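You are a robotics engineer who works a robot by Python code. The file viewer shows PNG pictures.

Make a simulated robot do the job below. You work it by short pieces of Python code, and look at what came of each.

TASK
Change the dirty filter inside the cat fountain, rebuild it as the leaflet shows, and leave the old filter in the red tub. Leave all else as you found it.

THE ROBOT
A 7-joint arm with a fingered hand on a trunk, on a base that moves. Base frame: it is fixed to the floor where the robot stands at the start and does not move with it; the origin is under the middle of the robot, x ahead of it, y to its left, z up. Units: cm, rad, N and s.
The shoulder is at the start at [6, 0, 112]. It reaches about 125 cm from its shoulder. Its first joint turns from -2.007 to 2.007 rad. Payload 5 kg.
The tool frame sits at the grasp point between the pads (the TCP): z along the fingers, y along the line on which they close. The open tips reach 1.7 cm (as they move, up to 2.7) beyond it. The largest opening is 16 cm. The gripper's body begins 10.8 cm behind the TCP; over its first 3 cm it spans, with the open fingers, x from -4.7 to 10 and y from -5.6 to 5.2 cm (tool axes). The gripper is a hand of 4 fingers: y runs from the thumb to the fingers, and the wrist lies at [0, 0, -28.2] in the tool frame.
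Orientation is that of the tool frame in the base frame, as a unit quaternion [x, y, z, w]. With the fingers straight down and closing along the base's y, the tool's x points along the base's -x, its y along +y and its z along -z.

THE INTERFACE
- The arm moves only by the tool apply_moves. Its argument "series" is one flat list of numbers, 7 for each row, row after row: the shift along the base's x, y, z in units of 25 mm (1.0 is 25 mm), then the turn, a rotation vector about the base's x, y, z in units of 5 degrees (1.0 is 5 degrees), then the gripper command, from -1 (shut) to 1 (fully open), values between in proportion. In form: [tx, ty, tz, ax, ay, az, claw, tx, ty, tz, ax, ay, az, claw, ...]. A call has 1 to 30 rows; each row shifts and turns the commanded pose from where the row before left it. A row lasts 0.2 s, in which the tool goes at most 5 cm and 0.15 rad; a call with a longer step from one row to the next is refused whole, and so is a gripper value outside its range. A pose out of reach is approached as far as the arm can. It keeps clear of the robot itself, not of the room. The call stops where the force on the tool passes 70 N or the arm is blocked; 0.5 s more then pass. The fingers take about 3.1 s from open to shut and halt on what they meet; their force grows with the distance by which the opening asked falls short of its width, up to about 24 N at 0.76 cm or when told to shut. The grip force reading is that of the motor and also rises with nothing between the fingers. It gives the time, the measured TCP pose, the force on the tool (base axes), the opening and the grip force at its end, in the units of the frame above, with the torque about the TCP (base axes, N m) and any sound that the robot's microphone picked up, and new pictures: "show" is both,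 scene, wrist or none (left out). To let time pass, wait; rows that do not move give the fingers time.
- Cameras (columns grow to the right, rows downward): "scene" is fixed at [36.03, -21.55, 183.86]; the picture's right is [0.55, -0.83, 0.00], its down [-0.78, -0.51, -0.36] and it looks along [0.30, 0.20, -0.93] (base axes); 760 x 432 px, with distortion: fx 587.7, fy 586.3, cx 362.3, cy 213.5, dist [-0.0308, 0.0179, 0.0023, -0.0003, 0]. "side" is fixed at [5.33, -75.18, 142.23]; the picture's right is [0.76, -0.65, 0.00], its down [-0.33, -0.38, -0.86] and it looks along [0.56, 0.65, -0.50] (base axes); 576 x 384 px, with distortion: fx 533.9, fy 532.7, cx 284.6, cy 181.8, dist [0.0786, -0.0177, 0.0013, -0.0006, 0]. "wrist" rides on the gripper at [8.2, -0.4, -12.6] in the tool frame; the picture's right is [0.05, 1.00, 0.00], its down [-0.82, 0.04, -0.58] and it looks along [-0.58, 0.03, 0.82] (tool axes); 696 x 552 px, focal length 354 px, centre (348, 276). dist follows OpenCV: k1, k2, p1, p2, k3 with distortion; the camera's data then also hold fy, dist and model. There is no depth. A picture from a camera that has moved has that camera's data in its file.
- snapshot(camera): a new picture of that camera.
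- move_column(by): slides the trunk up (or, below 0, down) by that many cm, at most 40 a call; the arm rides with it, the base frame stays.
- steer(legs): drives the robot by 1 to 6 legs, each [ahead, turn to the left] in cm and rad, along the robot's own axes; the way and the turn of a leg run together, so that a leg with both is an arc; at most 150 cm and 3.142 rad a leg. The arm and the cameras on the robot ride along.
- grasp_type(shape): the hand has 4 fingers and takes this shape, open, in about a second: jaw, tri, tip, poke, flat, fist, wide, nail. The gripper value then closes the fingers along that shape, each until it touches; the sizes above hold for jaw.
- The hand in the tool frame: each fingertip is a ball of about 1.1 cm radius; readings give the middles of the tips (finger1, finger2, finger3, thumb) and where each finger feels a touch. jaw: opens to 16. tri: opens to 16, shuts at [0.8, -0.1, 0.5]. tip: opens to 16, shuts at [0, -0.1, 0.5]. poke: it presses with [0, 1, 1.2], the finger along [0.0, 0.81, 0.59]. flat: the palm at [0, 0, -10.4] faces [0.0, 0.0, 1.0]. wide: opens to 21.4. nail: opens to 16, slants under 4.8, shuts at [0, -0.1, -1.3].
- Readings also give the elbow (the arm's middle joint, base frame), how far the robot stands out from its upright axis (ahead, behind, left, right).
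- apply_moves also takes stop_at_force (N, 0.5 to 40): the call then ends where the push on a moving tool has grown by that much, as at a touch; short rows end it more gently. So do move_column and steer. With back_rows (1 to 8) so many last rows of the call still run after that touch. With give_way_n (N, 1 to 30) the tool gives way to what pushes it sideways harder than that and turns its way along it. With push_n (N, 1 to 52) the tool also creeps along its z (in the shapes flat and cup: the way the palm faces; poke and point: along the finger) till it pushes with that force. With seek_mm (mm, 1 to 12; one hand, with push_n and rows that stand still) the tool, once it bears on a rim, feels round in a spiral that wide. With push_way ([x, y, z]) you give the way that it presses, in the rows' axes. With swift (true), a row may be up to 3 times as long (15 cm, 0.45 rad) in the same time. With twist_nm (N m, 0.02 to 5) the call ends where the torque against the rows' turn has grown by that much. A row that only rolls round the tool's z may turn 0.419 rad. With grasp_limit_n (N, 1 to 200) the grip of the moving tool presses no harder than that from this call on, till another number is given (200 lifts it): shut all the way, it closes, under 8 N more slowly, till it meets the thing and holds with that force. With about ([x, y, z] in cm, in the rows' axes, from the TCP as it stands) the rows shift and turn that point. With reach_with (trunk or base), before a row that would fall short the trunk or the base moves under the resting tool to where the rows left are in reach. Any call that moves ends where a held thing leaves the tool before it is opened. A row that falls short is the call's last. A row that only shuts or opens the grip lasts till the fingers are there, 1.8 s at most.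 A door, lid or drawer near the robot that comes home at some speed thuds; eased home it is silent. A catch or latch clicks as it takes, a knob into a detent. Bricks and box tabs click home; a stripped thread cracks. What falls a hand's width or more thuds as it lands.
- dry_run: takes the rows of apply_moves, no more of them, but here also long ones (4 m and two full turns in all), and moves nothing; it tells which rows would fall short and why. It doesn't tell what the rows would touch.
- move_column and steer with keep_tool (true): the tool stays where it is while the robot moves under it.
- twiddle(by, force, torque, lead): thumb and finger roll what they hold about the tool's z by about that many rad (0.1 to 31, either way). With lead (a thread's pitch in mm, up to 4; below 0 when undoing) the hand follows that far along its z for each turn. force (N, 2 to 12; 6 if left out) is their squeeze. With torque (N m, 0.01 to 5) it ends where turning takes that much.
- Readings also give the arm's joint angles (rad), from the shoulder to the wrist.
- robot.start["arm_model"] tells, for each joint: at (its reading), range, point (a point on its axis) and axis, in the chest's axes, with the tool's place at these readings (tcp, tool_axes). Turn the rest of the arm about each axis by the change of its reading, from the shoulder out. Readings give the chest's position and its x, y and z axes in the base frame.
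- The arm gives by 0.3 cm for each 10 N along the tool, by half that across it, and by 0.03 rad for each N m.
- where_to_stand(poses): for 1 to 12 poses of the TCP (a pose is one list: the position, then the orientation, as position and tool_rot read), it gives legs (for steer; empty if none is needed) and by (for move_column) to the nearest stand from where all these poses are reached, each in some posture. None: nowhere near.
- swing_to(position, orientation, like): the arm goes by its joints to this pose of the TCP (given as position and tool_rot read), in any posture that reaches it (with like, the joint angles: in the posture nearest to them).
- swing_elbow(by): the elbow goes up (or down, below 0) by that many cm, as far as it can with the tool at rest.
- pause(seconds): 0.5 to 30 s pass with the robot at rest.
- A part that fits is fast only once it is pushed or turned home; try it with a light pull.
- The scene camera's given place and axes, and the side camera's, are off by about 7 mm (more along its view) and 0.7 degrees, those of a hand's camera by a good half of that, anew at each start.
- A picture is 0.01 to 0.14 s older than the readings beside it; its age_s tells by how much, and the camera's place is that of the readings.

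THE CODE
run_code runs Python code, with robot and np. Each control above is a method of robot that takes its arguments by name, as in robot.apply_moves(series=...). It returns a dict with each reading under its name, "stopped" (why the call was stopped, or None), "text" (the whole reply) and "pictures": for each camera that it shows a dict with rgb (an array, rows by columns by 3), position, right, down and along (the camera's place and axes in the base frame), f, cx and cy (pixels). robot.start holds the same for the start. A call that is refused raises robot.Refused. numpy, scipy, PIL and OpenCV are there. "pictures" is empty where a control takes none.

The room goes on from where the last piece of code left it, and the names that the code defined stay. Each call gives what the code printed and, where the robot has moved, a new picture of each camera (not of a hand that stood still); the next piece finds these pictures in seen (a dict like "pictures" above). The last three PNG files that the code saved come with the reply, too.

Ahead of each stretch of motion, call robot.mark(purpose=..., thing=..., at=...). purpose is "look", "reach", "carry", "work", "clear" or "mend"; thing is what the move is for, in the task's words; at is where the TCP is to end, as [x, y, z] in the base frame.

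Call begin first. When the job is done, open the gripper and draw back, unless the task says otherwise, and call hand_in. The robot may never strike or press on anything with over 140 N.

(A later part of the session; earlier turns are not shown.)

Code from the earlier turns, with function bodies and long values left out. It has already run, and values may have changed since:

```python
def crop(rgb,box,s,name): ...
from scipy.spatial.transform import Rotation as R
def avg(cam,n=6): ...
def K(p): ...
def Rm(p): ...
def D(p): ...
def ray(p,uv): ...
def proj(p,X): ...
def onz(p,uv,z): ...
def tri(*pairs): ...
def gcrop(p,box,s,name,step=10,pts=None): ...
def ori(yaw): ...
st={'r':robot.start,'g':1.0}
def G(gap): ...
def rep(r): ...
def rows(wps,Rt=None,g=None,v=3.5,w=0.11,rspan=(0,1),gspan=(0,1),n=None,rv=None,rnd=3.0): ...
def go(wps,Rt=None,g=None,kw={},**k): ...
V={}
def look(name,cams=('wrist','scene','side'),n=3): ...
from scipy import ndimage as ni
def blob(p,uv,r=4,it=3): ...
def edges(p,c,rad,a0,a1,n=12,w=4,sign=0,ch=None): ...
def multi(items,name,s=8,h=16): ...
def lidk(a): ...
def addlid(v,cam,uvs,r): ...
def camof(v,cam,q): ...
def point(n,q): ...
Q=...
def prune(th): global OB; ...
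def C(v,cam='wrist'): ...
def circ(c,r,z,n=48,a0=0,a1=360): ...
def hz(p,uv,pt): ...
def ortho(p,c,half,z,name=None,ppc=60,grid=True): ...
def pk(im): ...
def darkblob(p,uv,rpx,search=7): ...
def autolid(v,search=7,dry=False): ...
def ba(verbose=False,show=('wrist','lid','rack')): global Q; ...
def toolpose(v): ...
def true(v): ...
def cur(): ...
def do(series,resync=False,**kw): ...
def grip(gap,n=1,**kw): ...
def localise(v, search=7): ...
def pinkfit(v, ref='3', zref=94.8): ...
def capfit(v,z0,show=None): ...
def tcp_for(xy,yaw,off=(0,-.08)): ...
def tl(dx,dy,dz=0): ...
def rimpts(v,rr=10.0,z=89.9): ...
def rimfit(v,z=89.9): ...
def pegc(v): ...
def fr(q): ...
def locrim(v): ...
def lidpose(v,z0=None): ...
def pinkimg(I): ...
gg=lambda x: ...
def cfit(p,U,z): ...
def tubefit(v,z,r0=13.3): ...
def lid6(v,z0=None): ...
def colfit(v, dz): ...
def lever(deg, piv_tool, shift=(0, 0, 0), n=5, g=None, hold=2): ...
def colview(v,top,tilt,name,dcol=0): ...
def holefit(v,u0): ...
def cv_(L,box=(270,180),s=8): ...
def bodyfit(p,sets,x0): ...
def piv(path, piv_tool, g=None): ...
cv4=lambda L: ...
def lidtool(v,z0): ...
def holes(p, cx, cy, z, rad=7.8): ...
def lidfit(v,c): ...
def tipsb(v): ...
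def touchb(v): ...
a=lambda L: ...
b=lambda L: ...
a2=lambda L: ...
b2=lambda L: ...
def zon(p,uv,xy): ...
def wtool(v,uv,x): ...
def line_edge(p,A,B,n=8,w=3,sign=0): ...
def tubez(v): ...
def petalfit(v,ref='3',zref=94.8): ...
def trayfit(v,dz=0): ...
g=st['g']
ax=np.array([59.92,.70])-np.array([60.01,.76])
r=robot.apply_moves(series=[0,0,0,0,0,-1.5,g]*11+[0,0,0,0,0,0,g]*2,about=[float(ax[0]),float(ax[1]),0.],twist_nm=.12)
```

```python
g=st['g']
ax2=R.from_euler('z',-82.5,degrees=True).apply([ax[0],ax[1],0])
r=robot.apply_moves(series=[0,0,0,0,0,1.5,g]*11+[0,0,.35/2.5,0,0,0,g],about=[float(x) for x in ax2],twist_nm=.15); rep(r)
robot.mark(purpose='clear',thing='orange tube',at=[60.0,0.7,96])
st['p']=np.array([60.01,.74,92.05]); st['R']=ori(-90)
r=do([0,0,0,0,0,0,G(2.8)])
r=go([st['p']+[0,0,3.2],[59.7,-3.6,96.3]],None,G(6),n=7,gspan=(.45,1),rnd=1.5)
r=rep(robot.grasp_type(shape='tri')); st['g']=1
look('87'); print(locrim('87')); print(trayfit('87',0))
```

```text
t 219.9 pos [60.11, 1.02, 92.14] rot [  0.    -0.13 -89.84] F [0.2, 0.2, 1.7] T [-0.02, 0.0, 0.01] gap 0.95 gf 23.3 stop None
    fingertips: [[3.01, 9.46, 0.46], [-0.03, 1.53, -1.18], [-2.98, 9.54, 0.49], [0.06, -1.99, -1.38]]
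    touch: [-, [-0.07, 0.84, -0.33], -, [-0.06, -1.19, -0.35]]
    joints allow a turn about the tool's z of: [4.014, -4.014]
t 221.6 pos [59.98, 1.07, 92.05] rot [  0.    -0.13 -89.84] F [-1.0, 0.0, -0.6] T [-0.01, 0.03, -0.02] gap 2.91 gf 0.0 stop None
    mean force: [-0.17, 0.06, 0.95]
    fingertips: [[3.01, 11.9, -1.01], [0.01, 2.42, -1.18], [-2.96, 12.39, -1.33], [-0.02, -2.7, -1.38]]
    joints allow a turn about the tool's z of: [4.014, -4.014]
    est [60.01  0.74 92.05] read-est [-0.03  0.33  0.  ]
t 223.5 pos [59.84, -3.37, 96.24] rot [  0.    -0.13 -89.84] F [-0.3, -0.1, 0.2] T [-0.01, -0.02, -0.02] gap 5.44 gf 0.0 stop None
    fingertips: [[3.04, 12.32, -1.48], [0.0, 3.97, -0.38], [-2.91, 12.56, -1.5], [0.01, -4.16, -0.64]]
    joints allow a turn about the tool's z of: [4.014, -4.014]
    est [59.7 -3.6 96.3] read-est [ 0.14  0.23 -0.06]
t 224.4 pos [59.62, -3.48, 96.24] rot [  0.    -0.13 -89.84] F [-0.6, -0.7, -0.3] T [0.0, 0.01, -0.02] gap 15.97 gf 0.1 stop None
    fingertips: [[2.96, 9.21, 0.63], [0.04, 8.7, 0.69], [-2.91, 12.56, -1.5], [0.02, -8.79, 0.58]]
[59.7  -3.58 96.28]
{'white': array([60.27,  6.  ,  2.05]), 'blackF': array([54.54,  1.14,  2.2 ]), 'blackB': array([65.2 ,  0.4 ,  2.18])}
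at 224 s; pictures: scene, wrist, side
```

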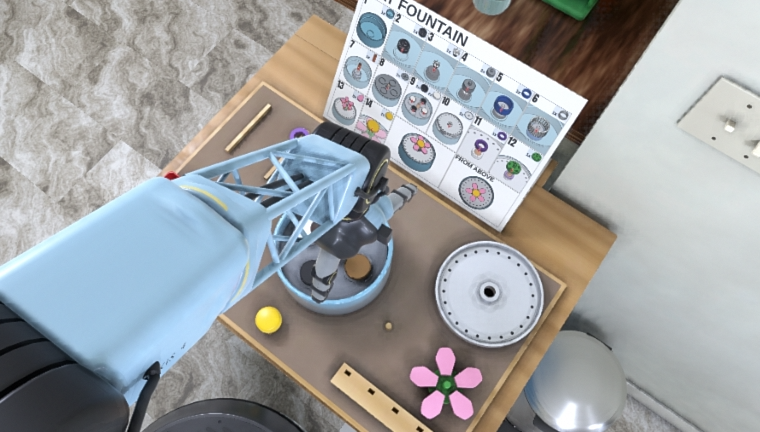

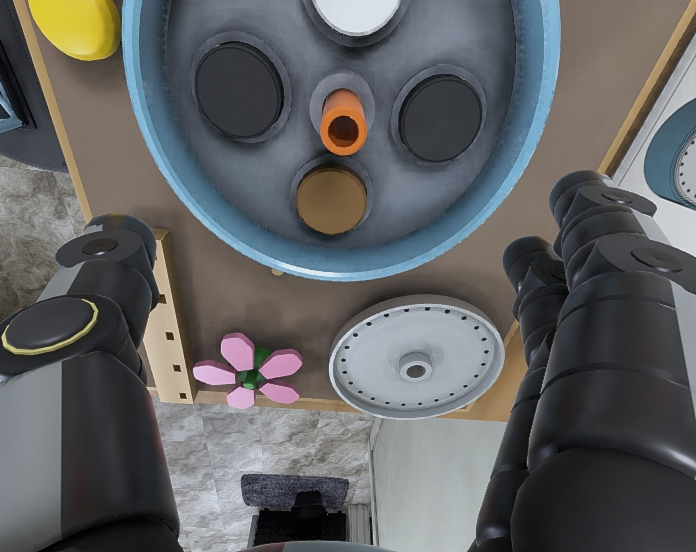

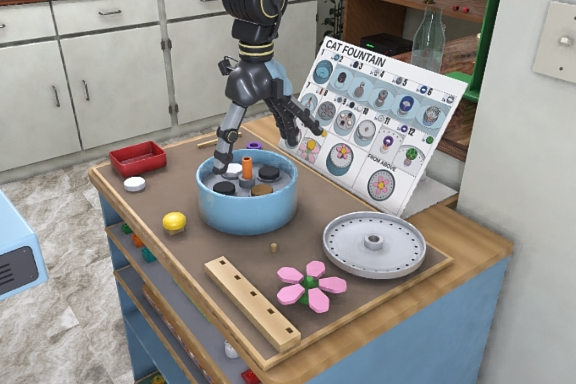

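```python
def ringfit(v,c,z,r_,w=4,a0=0,a1=350,n=36,ch=None):
    p=C(v); g_=p['rgb'].astype(float); uc=proj(p,[c[0],c[1],z])[0]; U=[]
    for q in proj(p,circ(c,r_,z,n,a0,a1)):
        d=(q-uc)/np.linalg.norm(q-uc); s=np.arange(-w,w,.1); qq=q+s[:,None]*d
        val=np.stack([ni.map_coordinates(g_[...,k],[qq[:,1],qq[:,0]],order=1) for k in range(3)],1)
        U.append(qq[np.argmax(np.linalg.norm(ni.gaussian_filter1d(val,5,axis=0,order=1),axis=1))])
    return cfit(p,np.array(U),z),np.array(U)
f1,U1=ringfit('87',(59.55,-4.64),88.25,2.18,3,150,390); print('brown',f1)
f2,U2=ringfit('87',(59.55,-4.64),87.45,2.65,2.5,-20,200); print('well',f2)
gcrop(V['87']['wrist'],(270,130,400,260),8,'w.png',20,np.r_[U1,U2])
print('thumb DIP',wtool('49',(202,256),1.55),'finger2 DIP',wtool('49',(468,263),1.25),'f1 DIP',wtool('49',(500,185),4.25),'thumb PIP',wtool('49',(68,322),1.9))
```

```text
brown [59.49 -4.54  2.18]
well [59.49 -4.57  2.63]
thumb DIP [ 1.55 -4.26 -2.43] finger2 DIP [ 1.25  4.89 -1.69] f1 DIP [ 4.25  5.07 -1.87] thumb PIP [ 1.9  -6.16 -6.05]
at 224 s; pictures: w.png
```

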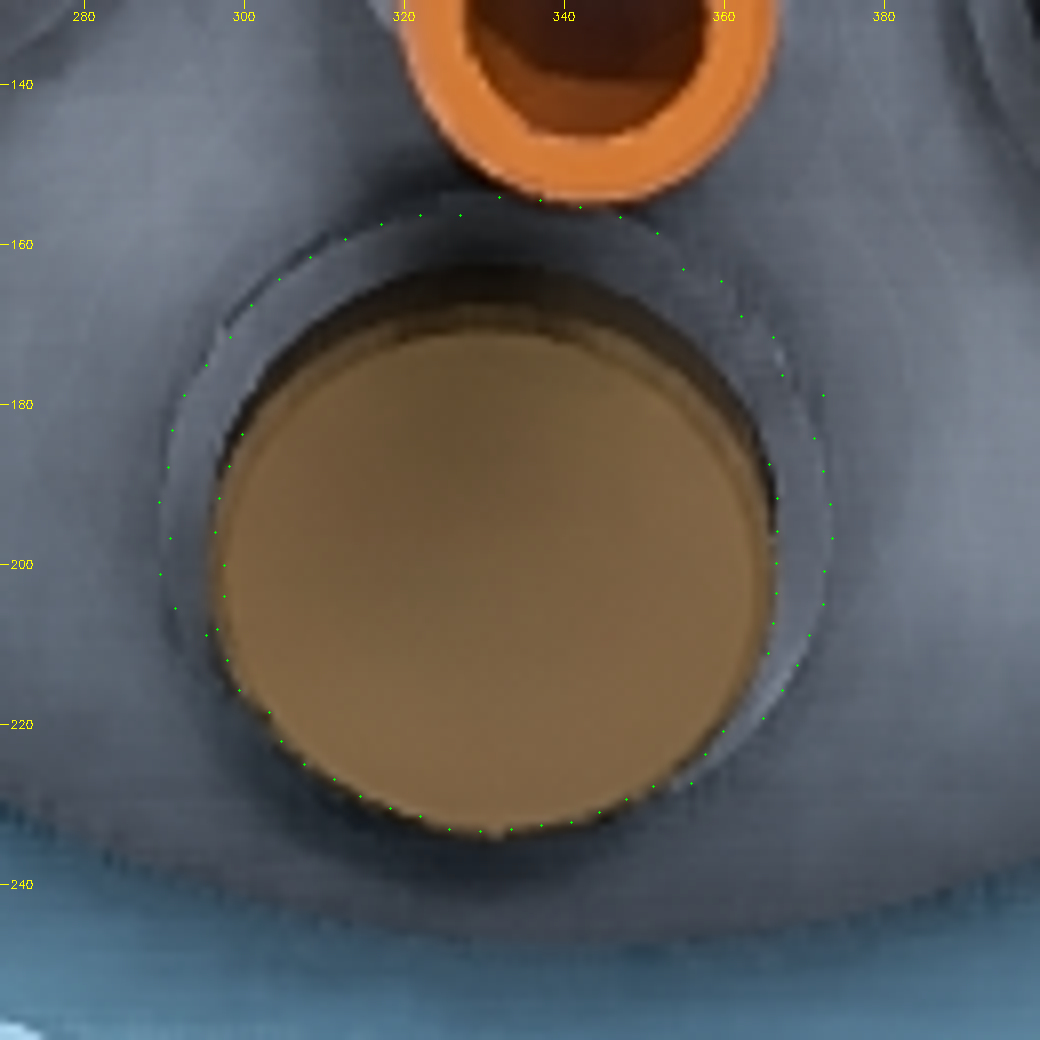

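```python
st['p']=true('87'); st['R']=R.from_matrix(toolpose('87')[1])
def tilted(yaw,ax_=0,ay_=0):
    R0=ori(yaw); return R.from_rotvec(-ax_*R0.apply([1,0,0])-ay_*R0.apply([0,1,0]),degrees=True)*R0   # ax_>0: finger side up; ay_>0: tool +x side down
WELL=np.array([59.52,-4.58]); RW=tilted(-93.7,.8); TW=np.r_[WELL,88.95]-ori(-93.7).apply([.85,.14,0]); print(TW,RW.apply([0,1,0]))
robot.mark(purpose='reach',thing='dirty filter',at=[float(x) for x in TW])
n=15; path=[]; gs=[]; rv=(RW*st['R'].inv()).as_rotvec(); p0=st['p'].copy()
zs=np.array([96.1,95.8,95.5,95.2,94.9,94.6,94.3,93.9,93.5,93.0,92.4,91.7,91.0,90.5,90.3])
for i in range(1,n+1):
    u=min(i/10.,1); P=p0+(TW-p0)*u; P[2]=zs[i-1]; path.append((P,R.from_rotvec(rv*u)*st['R'])); gs.append(G(16-10.9*min(i/10.,1)))
r=do(piv(path,np.zeros(3),g=gs))
look('88'); print(locrim('88')); print(tipsb('88'))
f1,U1=ringfit('88',WELL,88.25,2.18,4,200,340); print('brown',f1)
f2,U2=ringfit('88',WELL,87.45,2.65,4,10,170); print('well',f2)
gcrop(V['88']['wrist'],(220,130,480,340),4,'w.png',20,np.r_[U1,U2])
```

```text
[59.33 -5.42 88.95] [ 1.   -0.06  0.01]
t 227.8 pos [59.41, -5.28, 90.12] rot [  0.64  -0.39 -93.48] F [0.0, -1.1, -0.2] T [0.0, 0.0, 0.0] gap 5.07 gf 0.1 stop None
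    fingertips: [[2.98, 3.55, 0.64], [0.03, 3.64, 0.62], [-3.0, 12.39, -1.42], [0.05, -3.88, 0.36]]
    joints allow a turn about the tool's z of: [4.014, -4.014]
    est [59.33 -5.42 90.3 ] read-est [ 0.08  0.14 -0.18]
[59.33 -5.29 90.28]
[[63.06 -2.54 89.69]
 [62.97 -5.49 89.7 ]
 [71.49 -9.05 91.82]
 [55.46 -5.01 89.88]]
brown [59.51 -4.39  2.29]
well [59.5  -4.42  2.6 ]
at 228 s; pictures: scene, wrist, side, w.png
```

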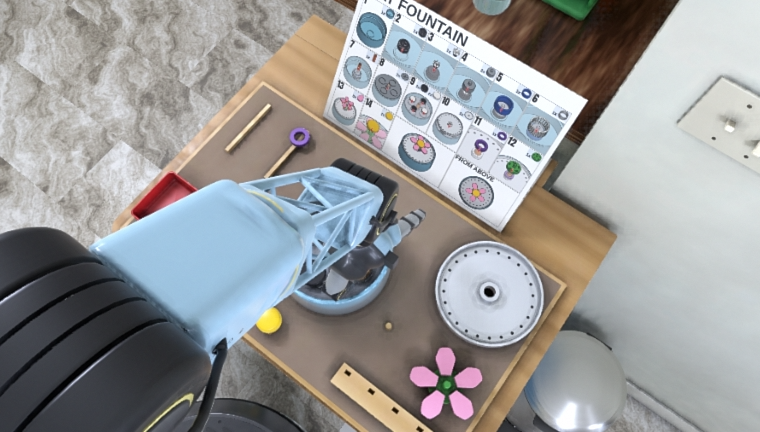

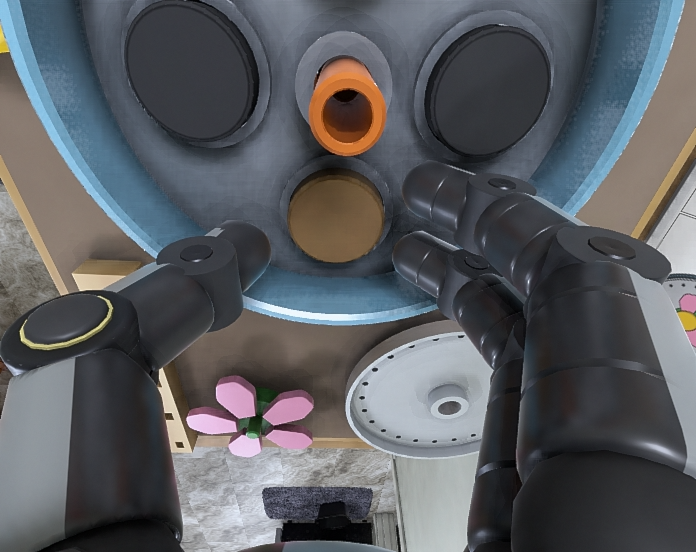

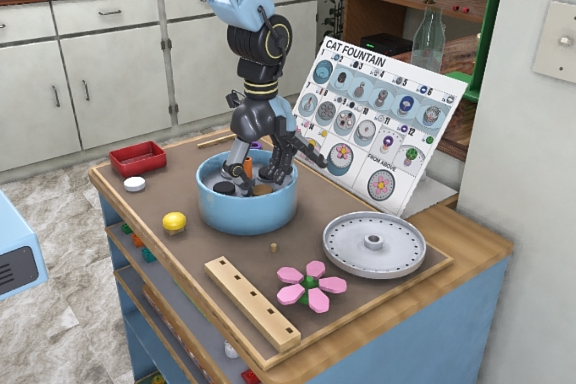

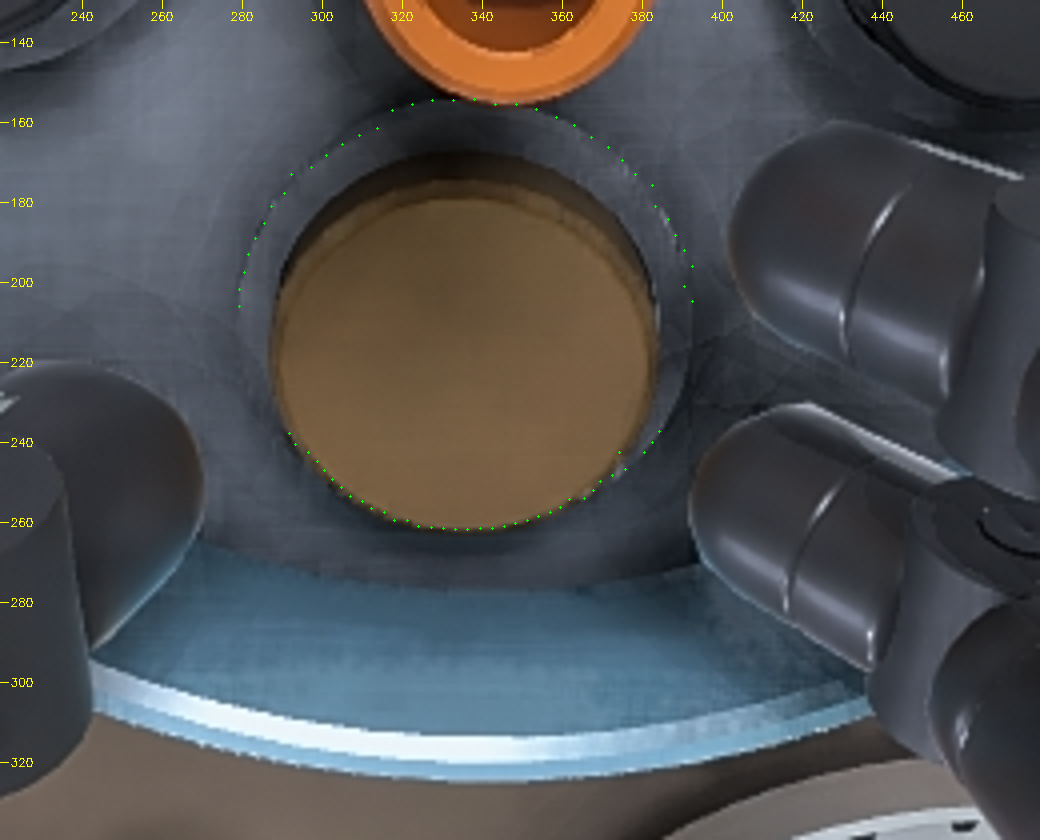

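```python
st['p']=true('88'); st['R']=R.from_matrix(toolpose('88')[1])
T=np.array([59.33,-5.30,88.97])
r=do(rows([T],None,None,n=4)+[0,0,0,0,0,0,st['g']]*2)
r=do([0,0,0,0,0,0,-1]*4,grasp_limit_n=10)
look('89'); print(locrim('89')); print(tipsb('89'),touchb('89'))
gcrop(V['89']['wrist'],(220,130,480,340),4,'w.png',20)
```

```text
t 229.1 pos [59.39, -5.22, 88.88] rot [  0.64  -0.39 -93.56] F [-0.1, 0.4, 0.1] T [-0.03, 0.03, -0.03] gap 5.1 gf 0.1 stop None
    mean force: [0.02, 0.6, -0.05]
    fingertips: [[2.98, 3.55, 0.64], [0.03, 3.64, 0.62], [-2.98, 12.55, -1.55], [0.05, -3.88, 0.36]]
    joints allow a turn about the tool's z of: [4.014, -4.014]
    est [59.33 -5.3  88.97] read-est [ 0.06  0.08 -0.09]
t 231.0 pos [59.4, -5.21, 88.88] rot [  0.64  -0.39 -93.56] F [0.6, 0.7, 0.6] T [-0.01, -0.05, -0.05] gap 3.19 gf 6.8 stop None
    mean force: [0.16, 0.15, 0.45]
    fingertips: [[2.97, 2.15, 0.62], [0.02, 2.99, 0.57], [-2.86, 11.85, -0.83], [-0.01, -2.91, 0.36]]
    touch: [[2.37, 1.85, 1.75], [0.21, 2.25, 0.89], -, [0.23, -2.03, 0.85]]
    joints allow a turn about the tool's z of: [4.014, -4.014]
    est [59.33 -5.3  88.97] read-est [ 0.07  0.09 -0.09]
[59.35 -5.24 89.02]
[[61.69 -2.4  88.43]
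 [62.34 -5.4  88.48]
 [70.99 -8.83 89.97]
 [56.45 -5.06 88.63]] [array([61.36, -2.98, 87.29]), array([61.62, -5.17, 88.15]), None, array([57.35, -4.88, 88.15])]
at 231 s; pictures: scene, wrist, side, w.png
```

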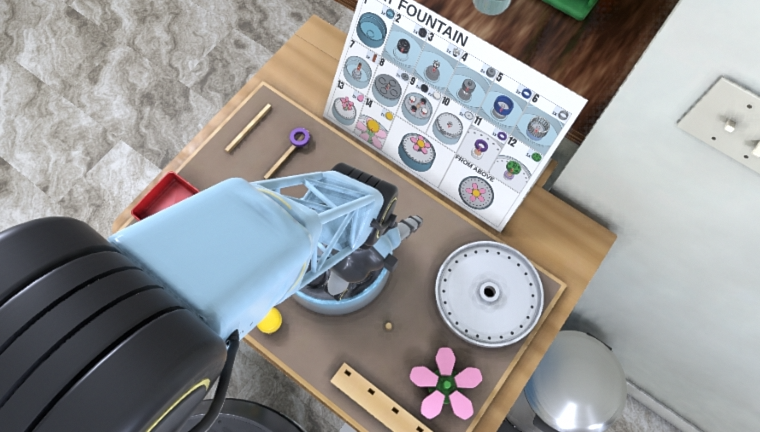

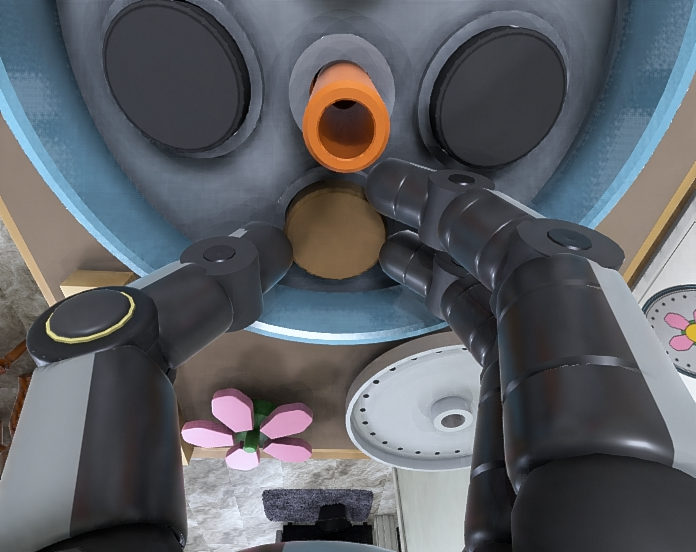

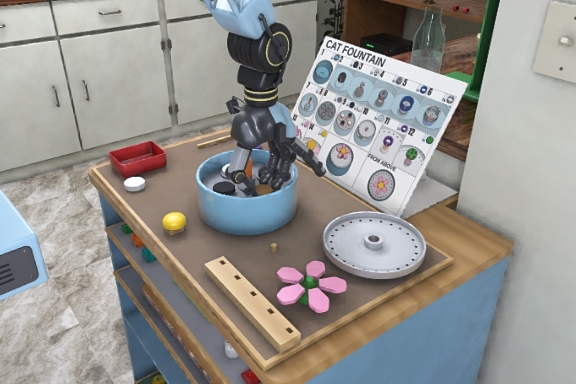

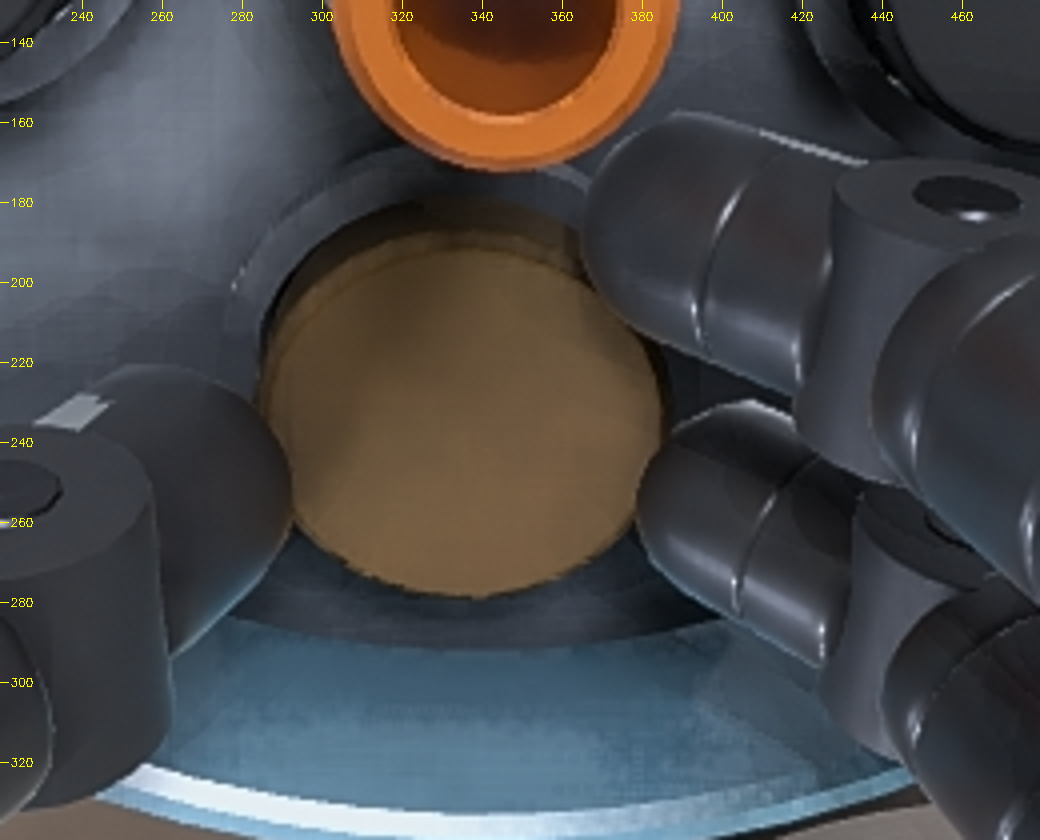

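```python
st['p']=true('89'); st['R']=R.from_matrix(toolpose('89')[1])
r=do([0,0,0,0,0,0,G(4.7)],grasp_limit_n=200)
T=np.array([59.42,-4.97,88.74])
r=do(rows([T],None,None,n=3)+[0,0,0,0,0,0,st['g']]*2)
r=do([0,0,0,0,0,0,-1]*4,grasp_limit_n=10)
look('90'); print(locrim('90')); print(tipsb('90'),touchb('90'))
gcrop(V['90']['wrist'],(220,130,480,340),4,'w.png',20)
```

```text
t 232.8 pos [59.39, -5.22, 88.87] rot [  0.64  -0.39 -93.56] F [0.4, 0.6, 0.3] T [-0.03, 0.02, -0.01] gap 4.67 gf 0.1 stop None
    mean force: [0.17, 0.13, 0.25]
    fingertips: [[3.0, 3.33, 0.7], [0.01, 3.39, 0.53], [-2.98, 12.16, -1.21], [-0.03, -3.64, 0.43]]
    joints allow a turn about the tool's z of: [4.014, -4.014]
    est [59.35 -5.24 89.02] read-est [ 0.04  0.02 -0.15]
t 234.0 pos [59.48, -4.94, 88.7] rot [  0.64  -0.39 -93.56] F [-0.3, -0.9, 1.6] T [-0.05, 0.02, 0.0] gap 4.65 gf 0.1 stop None
    mean force: [-0.01, -0.28, 0.95]
    fingertips: [[3.0, 3.33, 0.7], [0.01, 3.39, 0.53], [-2.97, 12.0, -0.97], [-0.01, -3.68, 0.36]]
    touch: [-, -, -, [-0.06, -4.07, 1.91]]
    joints allow a turn about the tool's z of: [4.014, -4.014]
    est [59.42 -4.97 88.74] read-est [ 0.06  0.03 -0.04]
t 235.5 pos [59.5, -4.92, 88.72] rot [  0.64  -0.39 -93.56] F [-0.3, -0.7, 0.8] T [0.0, 0.0, 0.01] gap 3.17 gf 6.7 stop None
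    mean force: [0.1, 0.04, 1.36]
    fingertips: [[3.01, 1.79, 0.69], [0.07, 3.21, 0.71], [-3.01, 11.95, -0.94], [0.0, -3.26, 0.38]]
    touch: [[2.3, 1.36, 1.15], [0.21, 2.41, 0.84], -, [0.11, -2.52, 1.05]]
    joints allow a turn about the tool's z of: [4.014, -4.014]
    est [59.42 -4.97 88.74] read-est [ 0.08  0.05 -0.02]
[59.34 -5.01 88.82]
[[61.33 -2.12 88.15]
 [62.56 -5.14 88.14]
 [71.07 -8.77 89.88]
 [56.09 -4.81 88.4 ]] [array([60.86, -2.8 , 87.69]), array([61.77, -4.95, 88.  ]), None, array([56.85, -4.74, 87.74])]
at 236 s; pictures: scene, wrist, side, w.png
```

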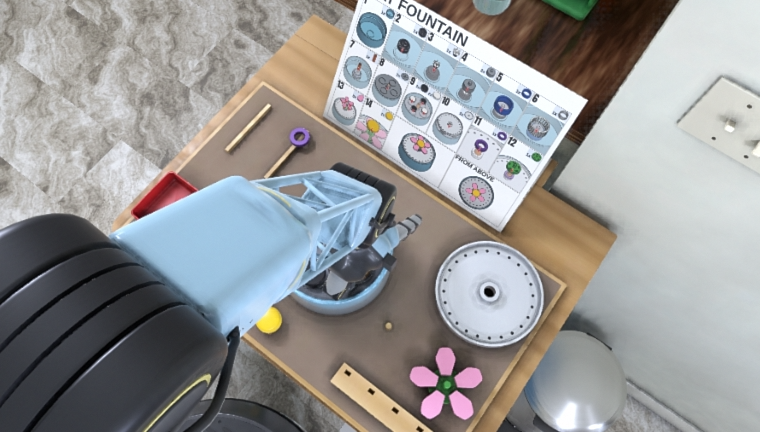

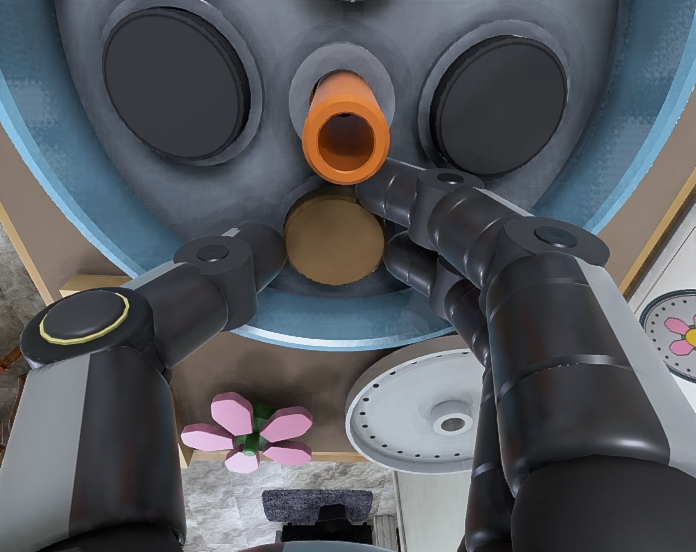

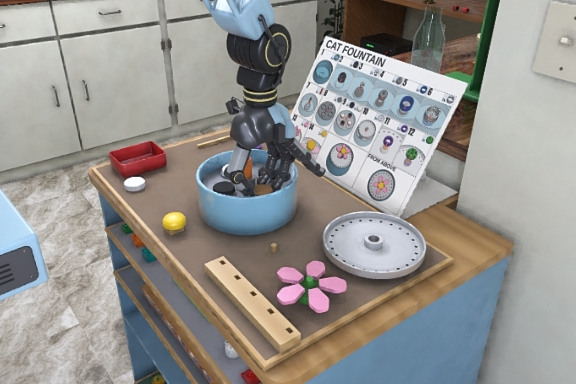

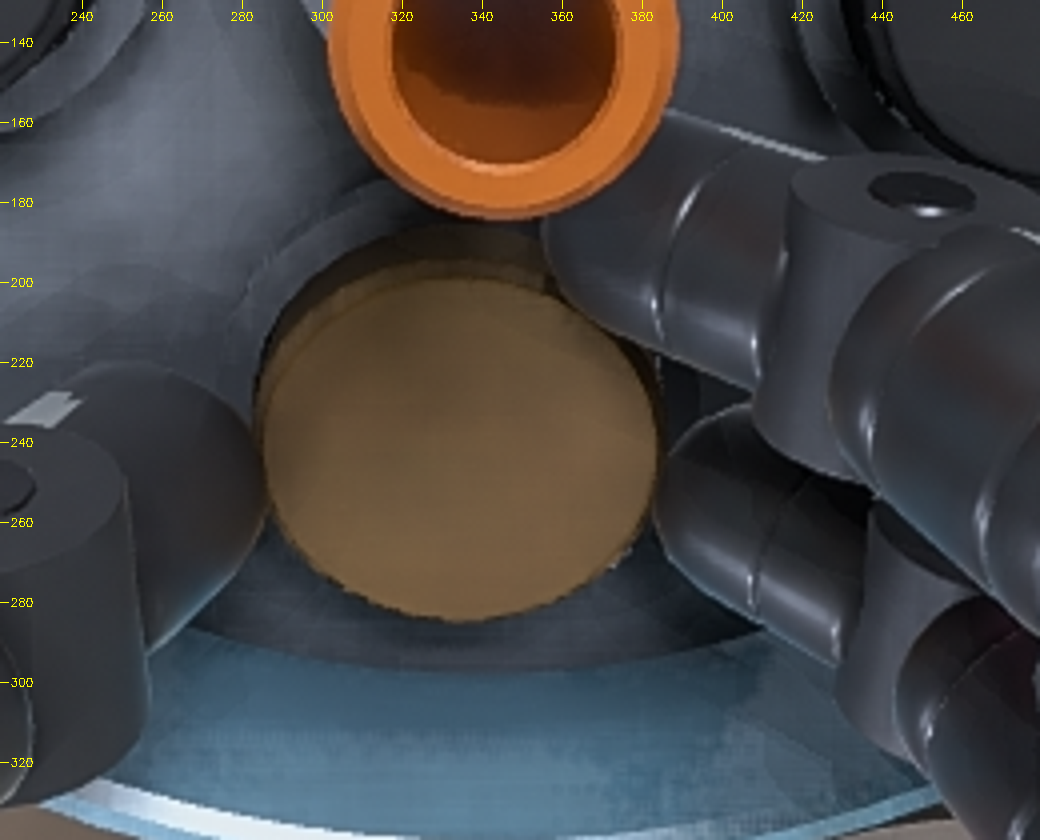

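```python
st['p']=true('90'); st['R']=R.from_matrix(toolpose('90')[1])
robot.mark(purpose='carry',thing='dirty filter',at=[51.2,31.3,85.9])
r=do([0,0,.12/2.5,0,0,0,-1, 0,0,.18/2.5,0,0,0,-1, 0,0,.25/2.5,0,0,0,-1, 0,0,.3/2.5,0,0,0,-1,0,0,.2/2.5,0,0,0,-1]+[0,0,0,0,0,0,-1]*3)
look('91'); print(locrim('91')); print(tipsb('91'),touchb('91')); print(trayfit('91',0))
gcrop(V['91']['wrist'],(220,130,480,340),4,'w.png',20)
```

```text
t 237.3 pos [59.4, -5.08, 89.66] rot [  0.64  -0.39 -93.56] F [0.2, -0.1, -0.2] T [0.01, 0.03, -0.06] gap 3.14 gf 9.2 stop None
    mean force: [-0.01, -0.29, 0.07]
    fingertips: [[3.04, 1.77, 0.55], [-0.01, 3.08, 0.63], [-3.07, 9.99, 0.32], [0.02, -3.02, 0.44]]
    touch: [[2.3, 1.21, 0.77], [0.21, 2.25, 0.7], -, [0.18, -1.96, 0.59]]
    joints allow a turn about the tool's z of: [4.014, -4.014]
    est [59.34 -5.01 89.87] read-est [ 0.06 -0.07 -0.21]
[59.35 -5.03 89.69]
[[61.31 -2.11 89.17]
 [62.43 -5.24 89.1 ]
 [69.13 -8.73 89.48]
 [56.34 -4.82 89.22]] [array([60.71, -2.81, 88.94]), array([61.61, -4.97, 89.02]), None, array([57.41, -4.73, 89.08])]
{'white': array([60.27,  6.09,  2.06]), 'blackF': array([54.54,  1.06,  2.17]), 'blackB': array([65.25,  0.44,  2.17])}
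at 237 s; pictures: scene, wrist, side, w.png
```

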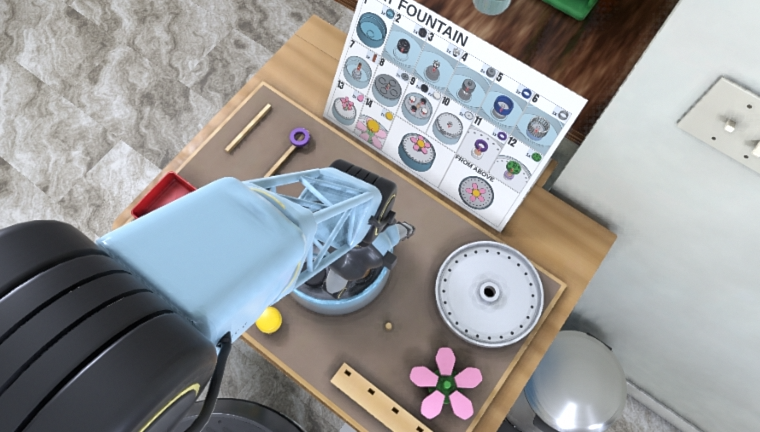

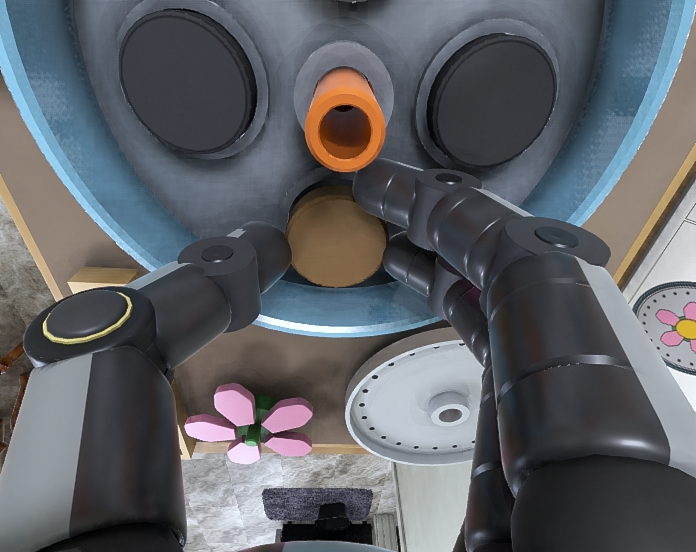

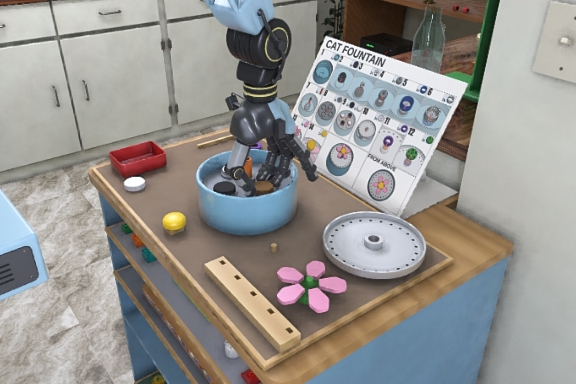

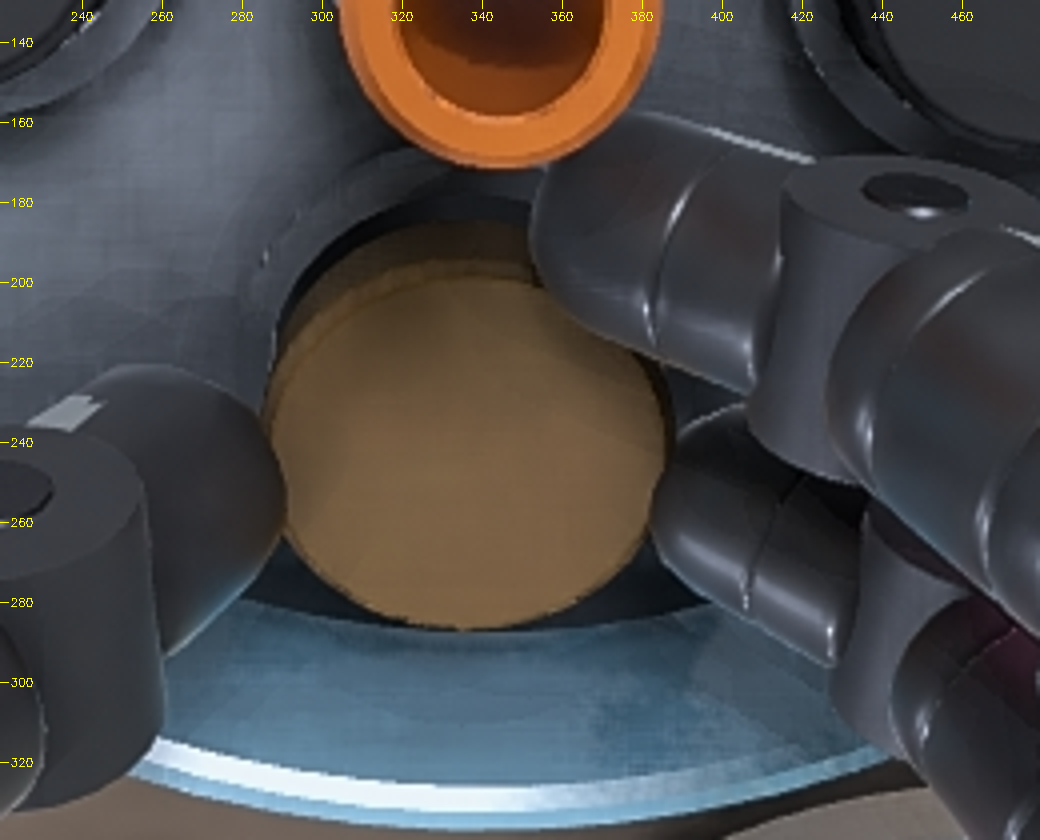

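```python
st['p']=true('91'); st['R']=R.from_matrix(toolpose('91')[1])
T=np.array([51.13,30.75,86.0])
r=go([st['p']+[0,-.2,7.6],[T[0],T[1],96],T],None,None,v=3.5,rnd=3.2)
look('92'); Q['v92']=np.zeros(6); print(tipsb('92'))
p=C('92'); 
pts=np.array([[56.4,35.2,84.6],[56.0,27.9,84.6],[46.0,28.4,84.6],[46.5,35.8,84.6]])
gcrop(p,(0,0,696,552),1.7,'w.png',40,proj(p,pts))
gcrop(V['92']['side'],(80,80,220,210),8,'s.png',10)
```

```text
t 241.6 pos [51.07, 30.67, 86.01] rot [  0.77  -0.51 -93.56] F [0.3, -0.7, -0.6] T [0.02, 0.01, 0.02] gap 3.07 gf 9.9 stop None
    fingertips: [[3.04, 1.61, 0.59], [0.0, 3.06, 0.7], [-3.07, 9.99, 0.32], [-0.03, -2.93, 0.44]]
    touch: [[2.33, 1.18, 0.72], [0.19, 2.24, 0.74], -, [0.17, -2.0, 0.5]]
    joints allow a turn about the tool's z of: [3.316, -4.712]
    est [51.13 30.75 86.  ] read-est [-0.06 -0.08  0.01]
[[52.84 33.67 85.43]
 [54.09 30.54 85.33]
 [60.81 27.04 85.8 ]
 [48.11 30.89 85.52]]
at 242 s; pictures: scene, wrist, side, w.png, s.png
```

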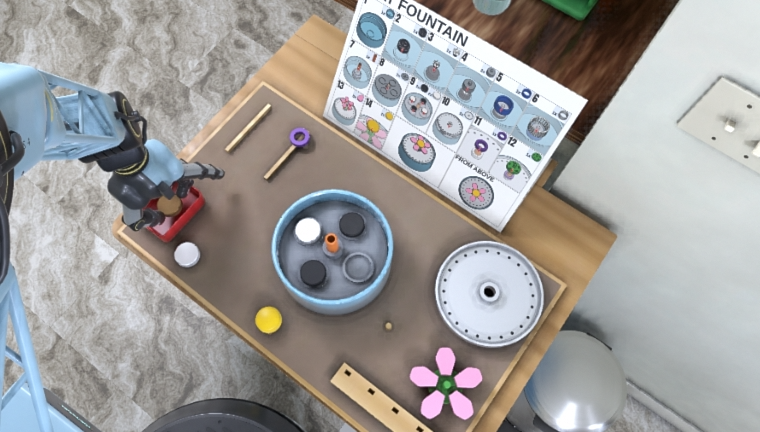

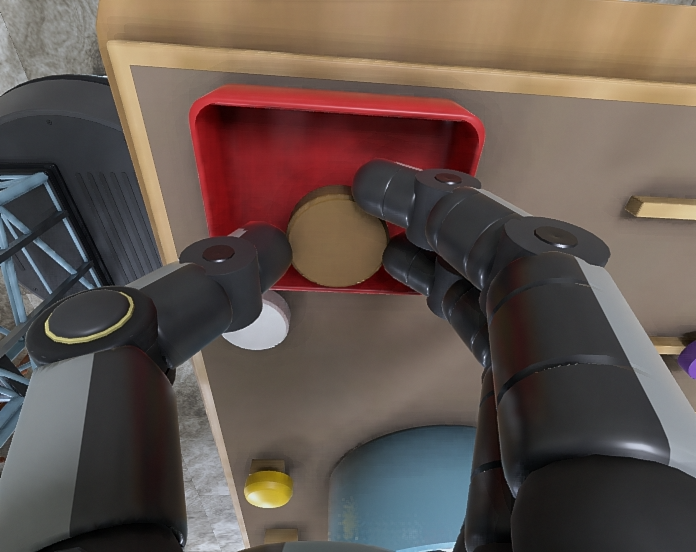

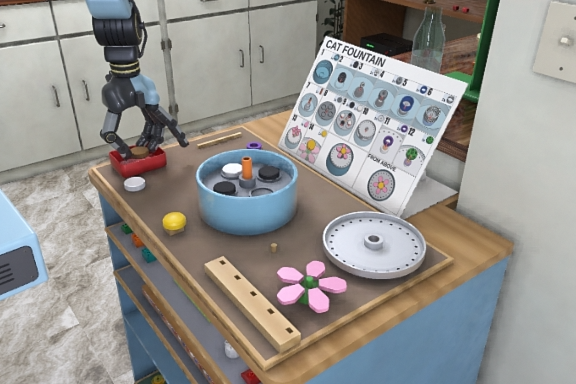

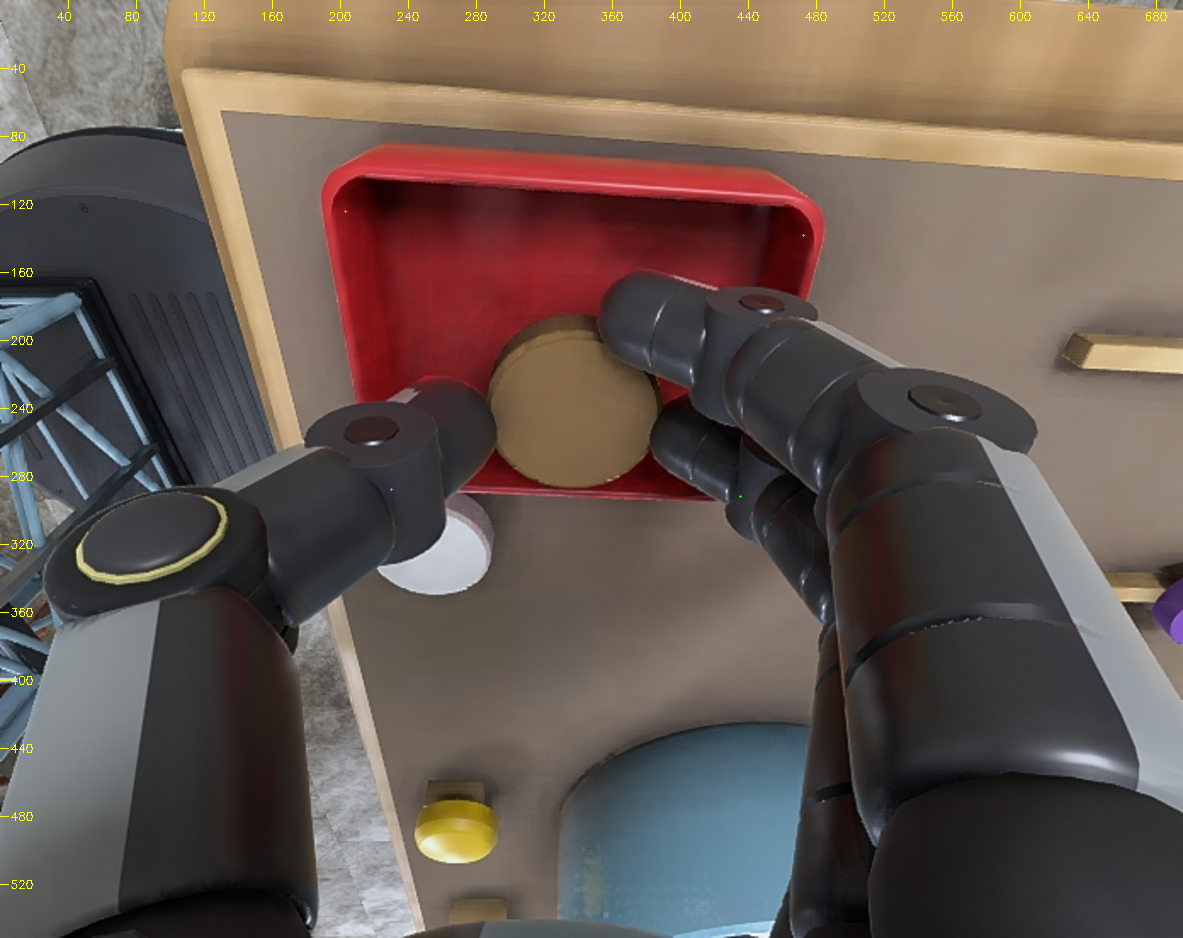

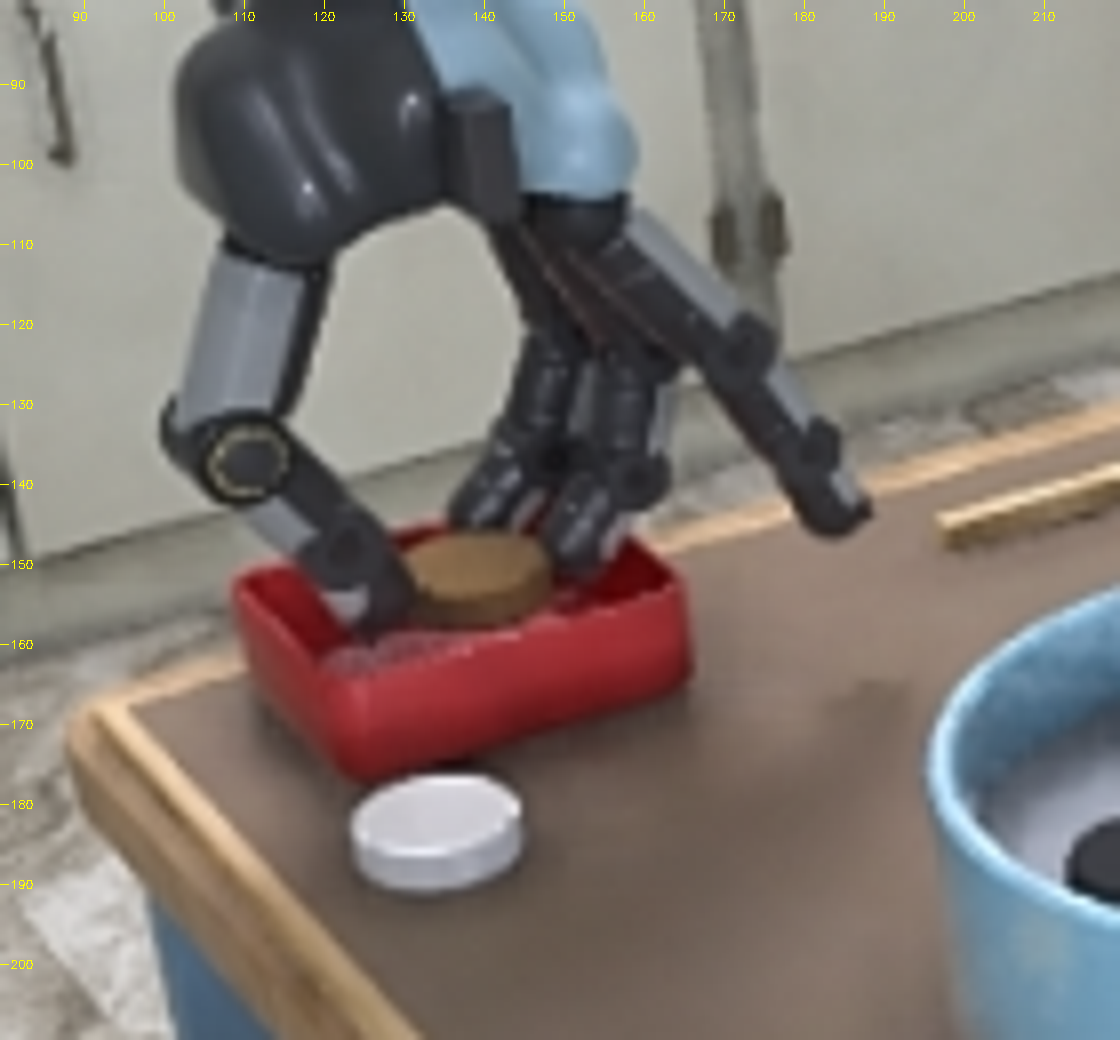

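```python
st['p']=true('92'); st['R']=R.from_matrix(toolpose('92')[1])
p=C('92')
for u in cv_([(345,185),(800,215),(350,400),(800,300)],(0,0),1.7): print(onz(p,u,84.6)[:2])
T=np.array([51.1,31.0,84.4])
r=go([T],None,None,n=4)
robot.mark(purpose='clear',thing='dirty filter',at=[51.1,31.0,90])
r=do([0,0,0,0,0,0,G(4.6)],grasp_limit_n=200)
look('93'); Q['v93']=np.zeros(6)
```

```text
[46.61 36.32]
[56.23 35.62]
[45.51 31.28]
[56.6  33.74]
t 242.8 pos [51.21, 30.93, 84.4] rot [  0.77  -0.51 -93.56] F [0.7, 1.1, 0.8] T [0.02, 0.01, 0.02] gap 3.13 gf 9.9 stop None
    fingertips: [[2.98, 1.65, 0.64], [-0.03, 3.13, 0.56], [-3.07, 9.99, 0.32], [-0.03, -2.93, 0.44]]
    touch: [[2.27, 1.18, 0.79], [0.1, 2.4, 0.72], -, [0.21, -1.9, 0.61]]
    joints allow a turn about the tool's z of: [3.316, -4.712]
    est [51.1 31.  84.4] read-est [ 0.11 -0.07  0.  ]
t 244.5 pos [51.16, 30.86, 84.5] rot [  0.77  -0.64 -93.65] F [-0.2, -0.1, 2.7] T [-0.03, -0.09, 0.02] gap 4.79 gf 0.1 stop None
    mean force: [0.16, -0.3, 1.26]
    fingertips: [[2.98, 3.31, 0.61], [-0.03, 3.69, 0.64], [-3.04, 12.55, -1.52], [0.06, -3.41, 0.25]]
    touch: [-, [0.06, 5.49, 0.11], -, [-0.01, -4.86, -0.16]]
    joints allow a turn about the tool's z of: [3.316, -4.712]
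    est [51.1 31.  84.4] read-est [ 0.06 -0.14  0.1 ]
at 244 s; pictures: scene, wrist, side
```

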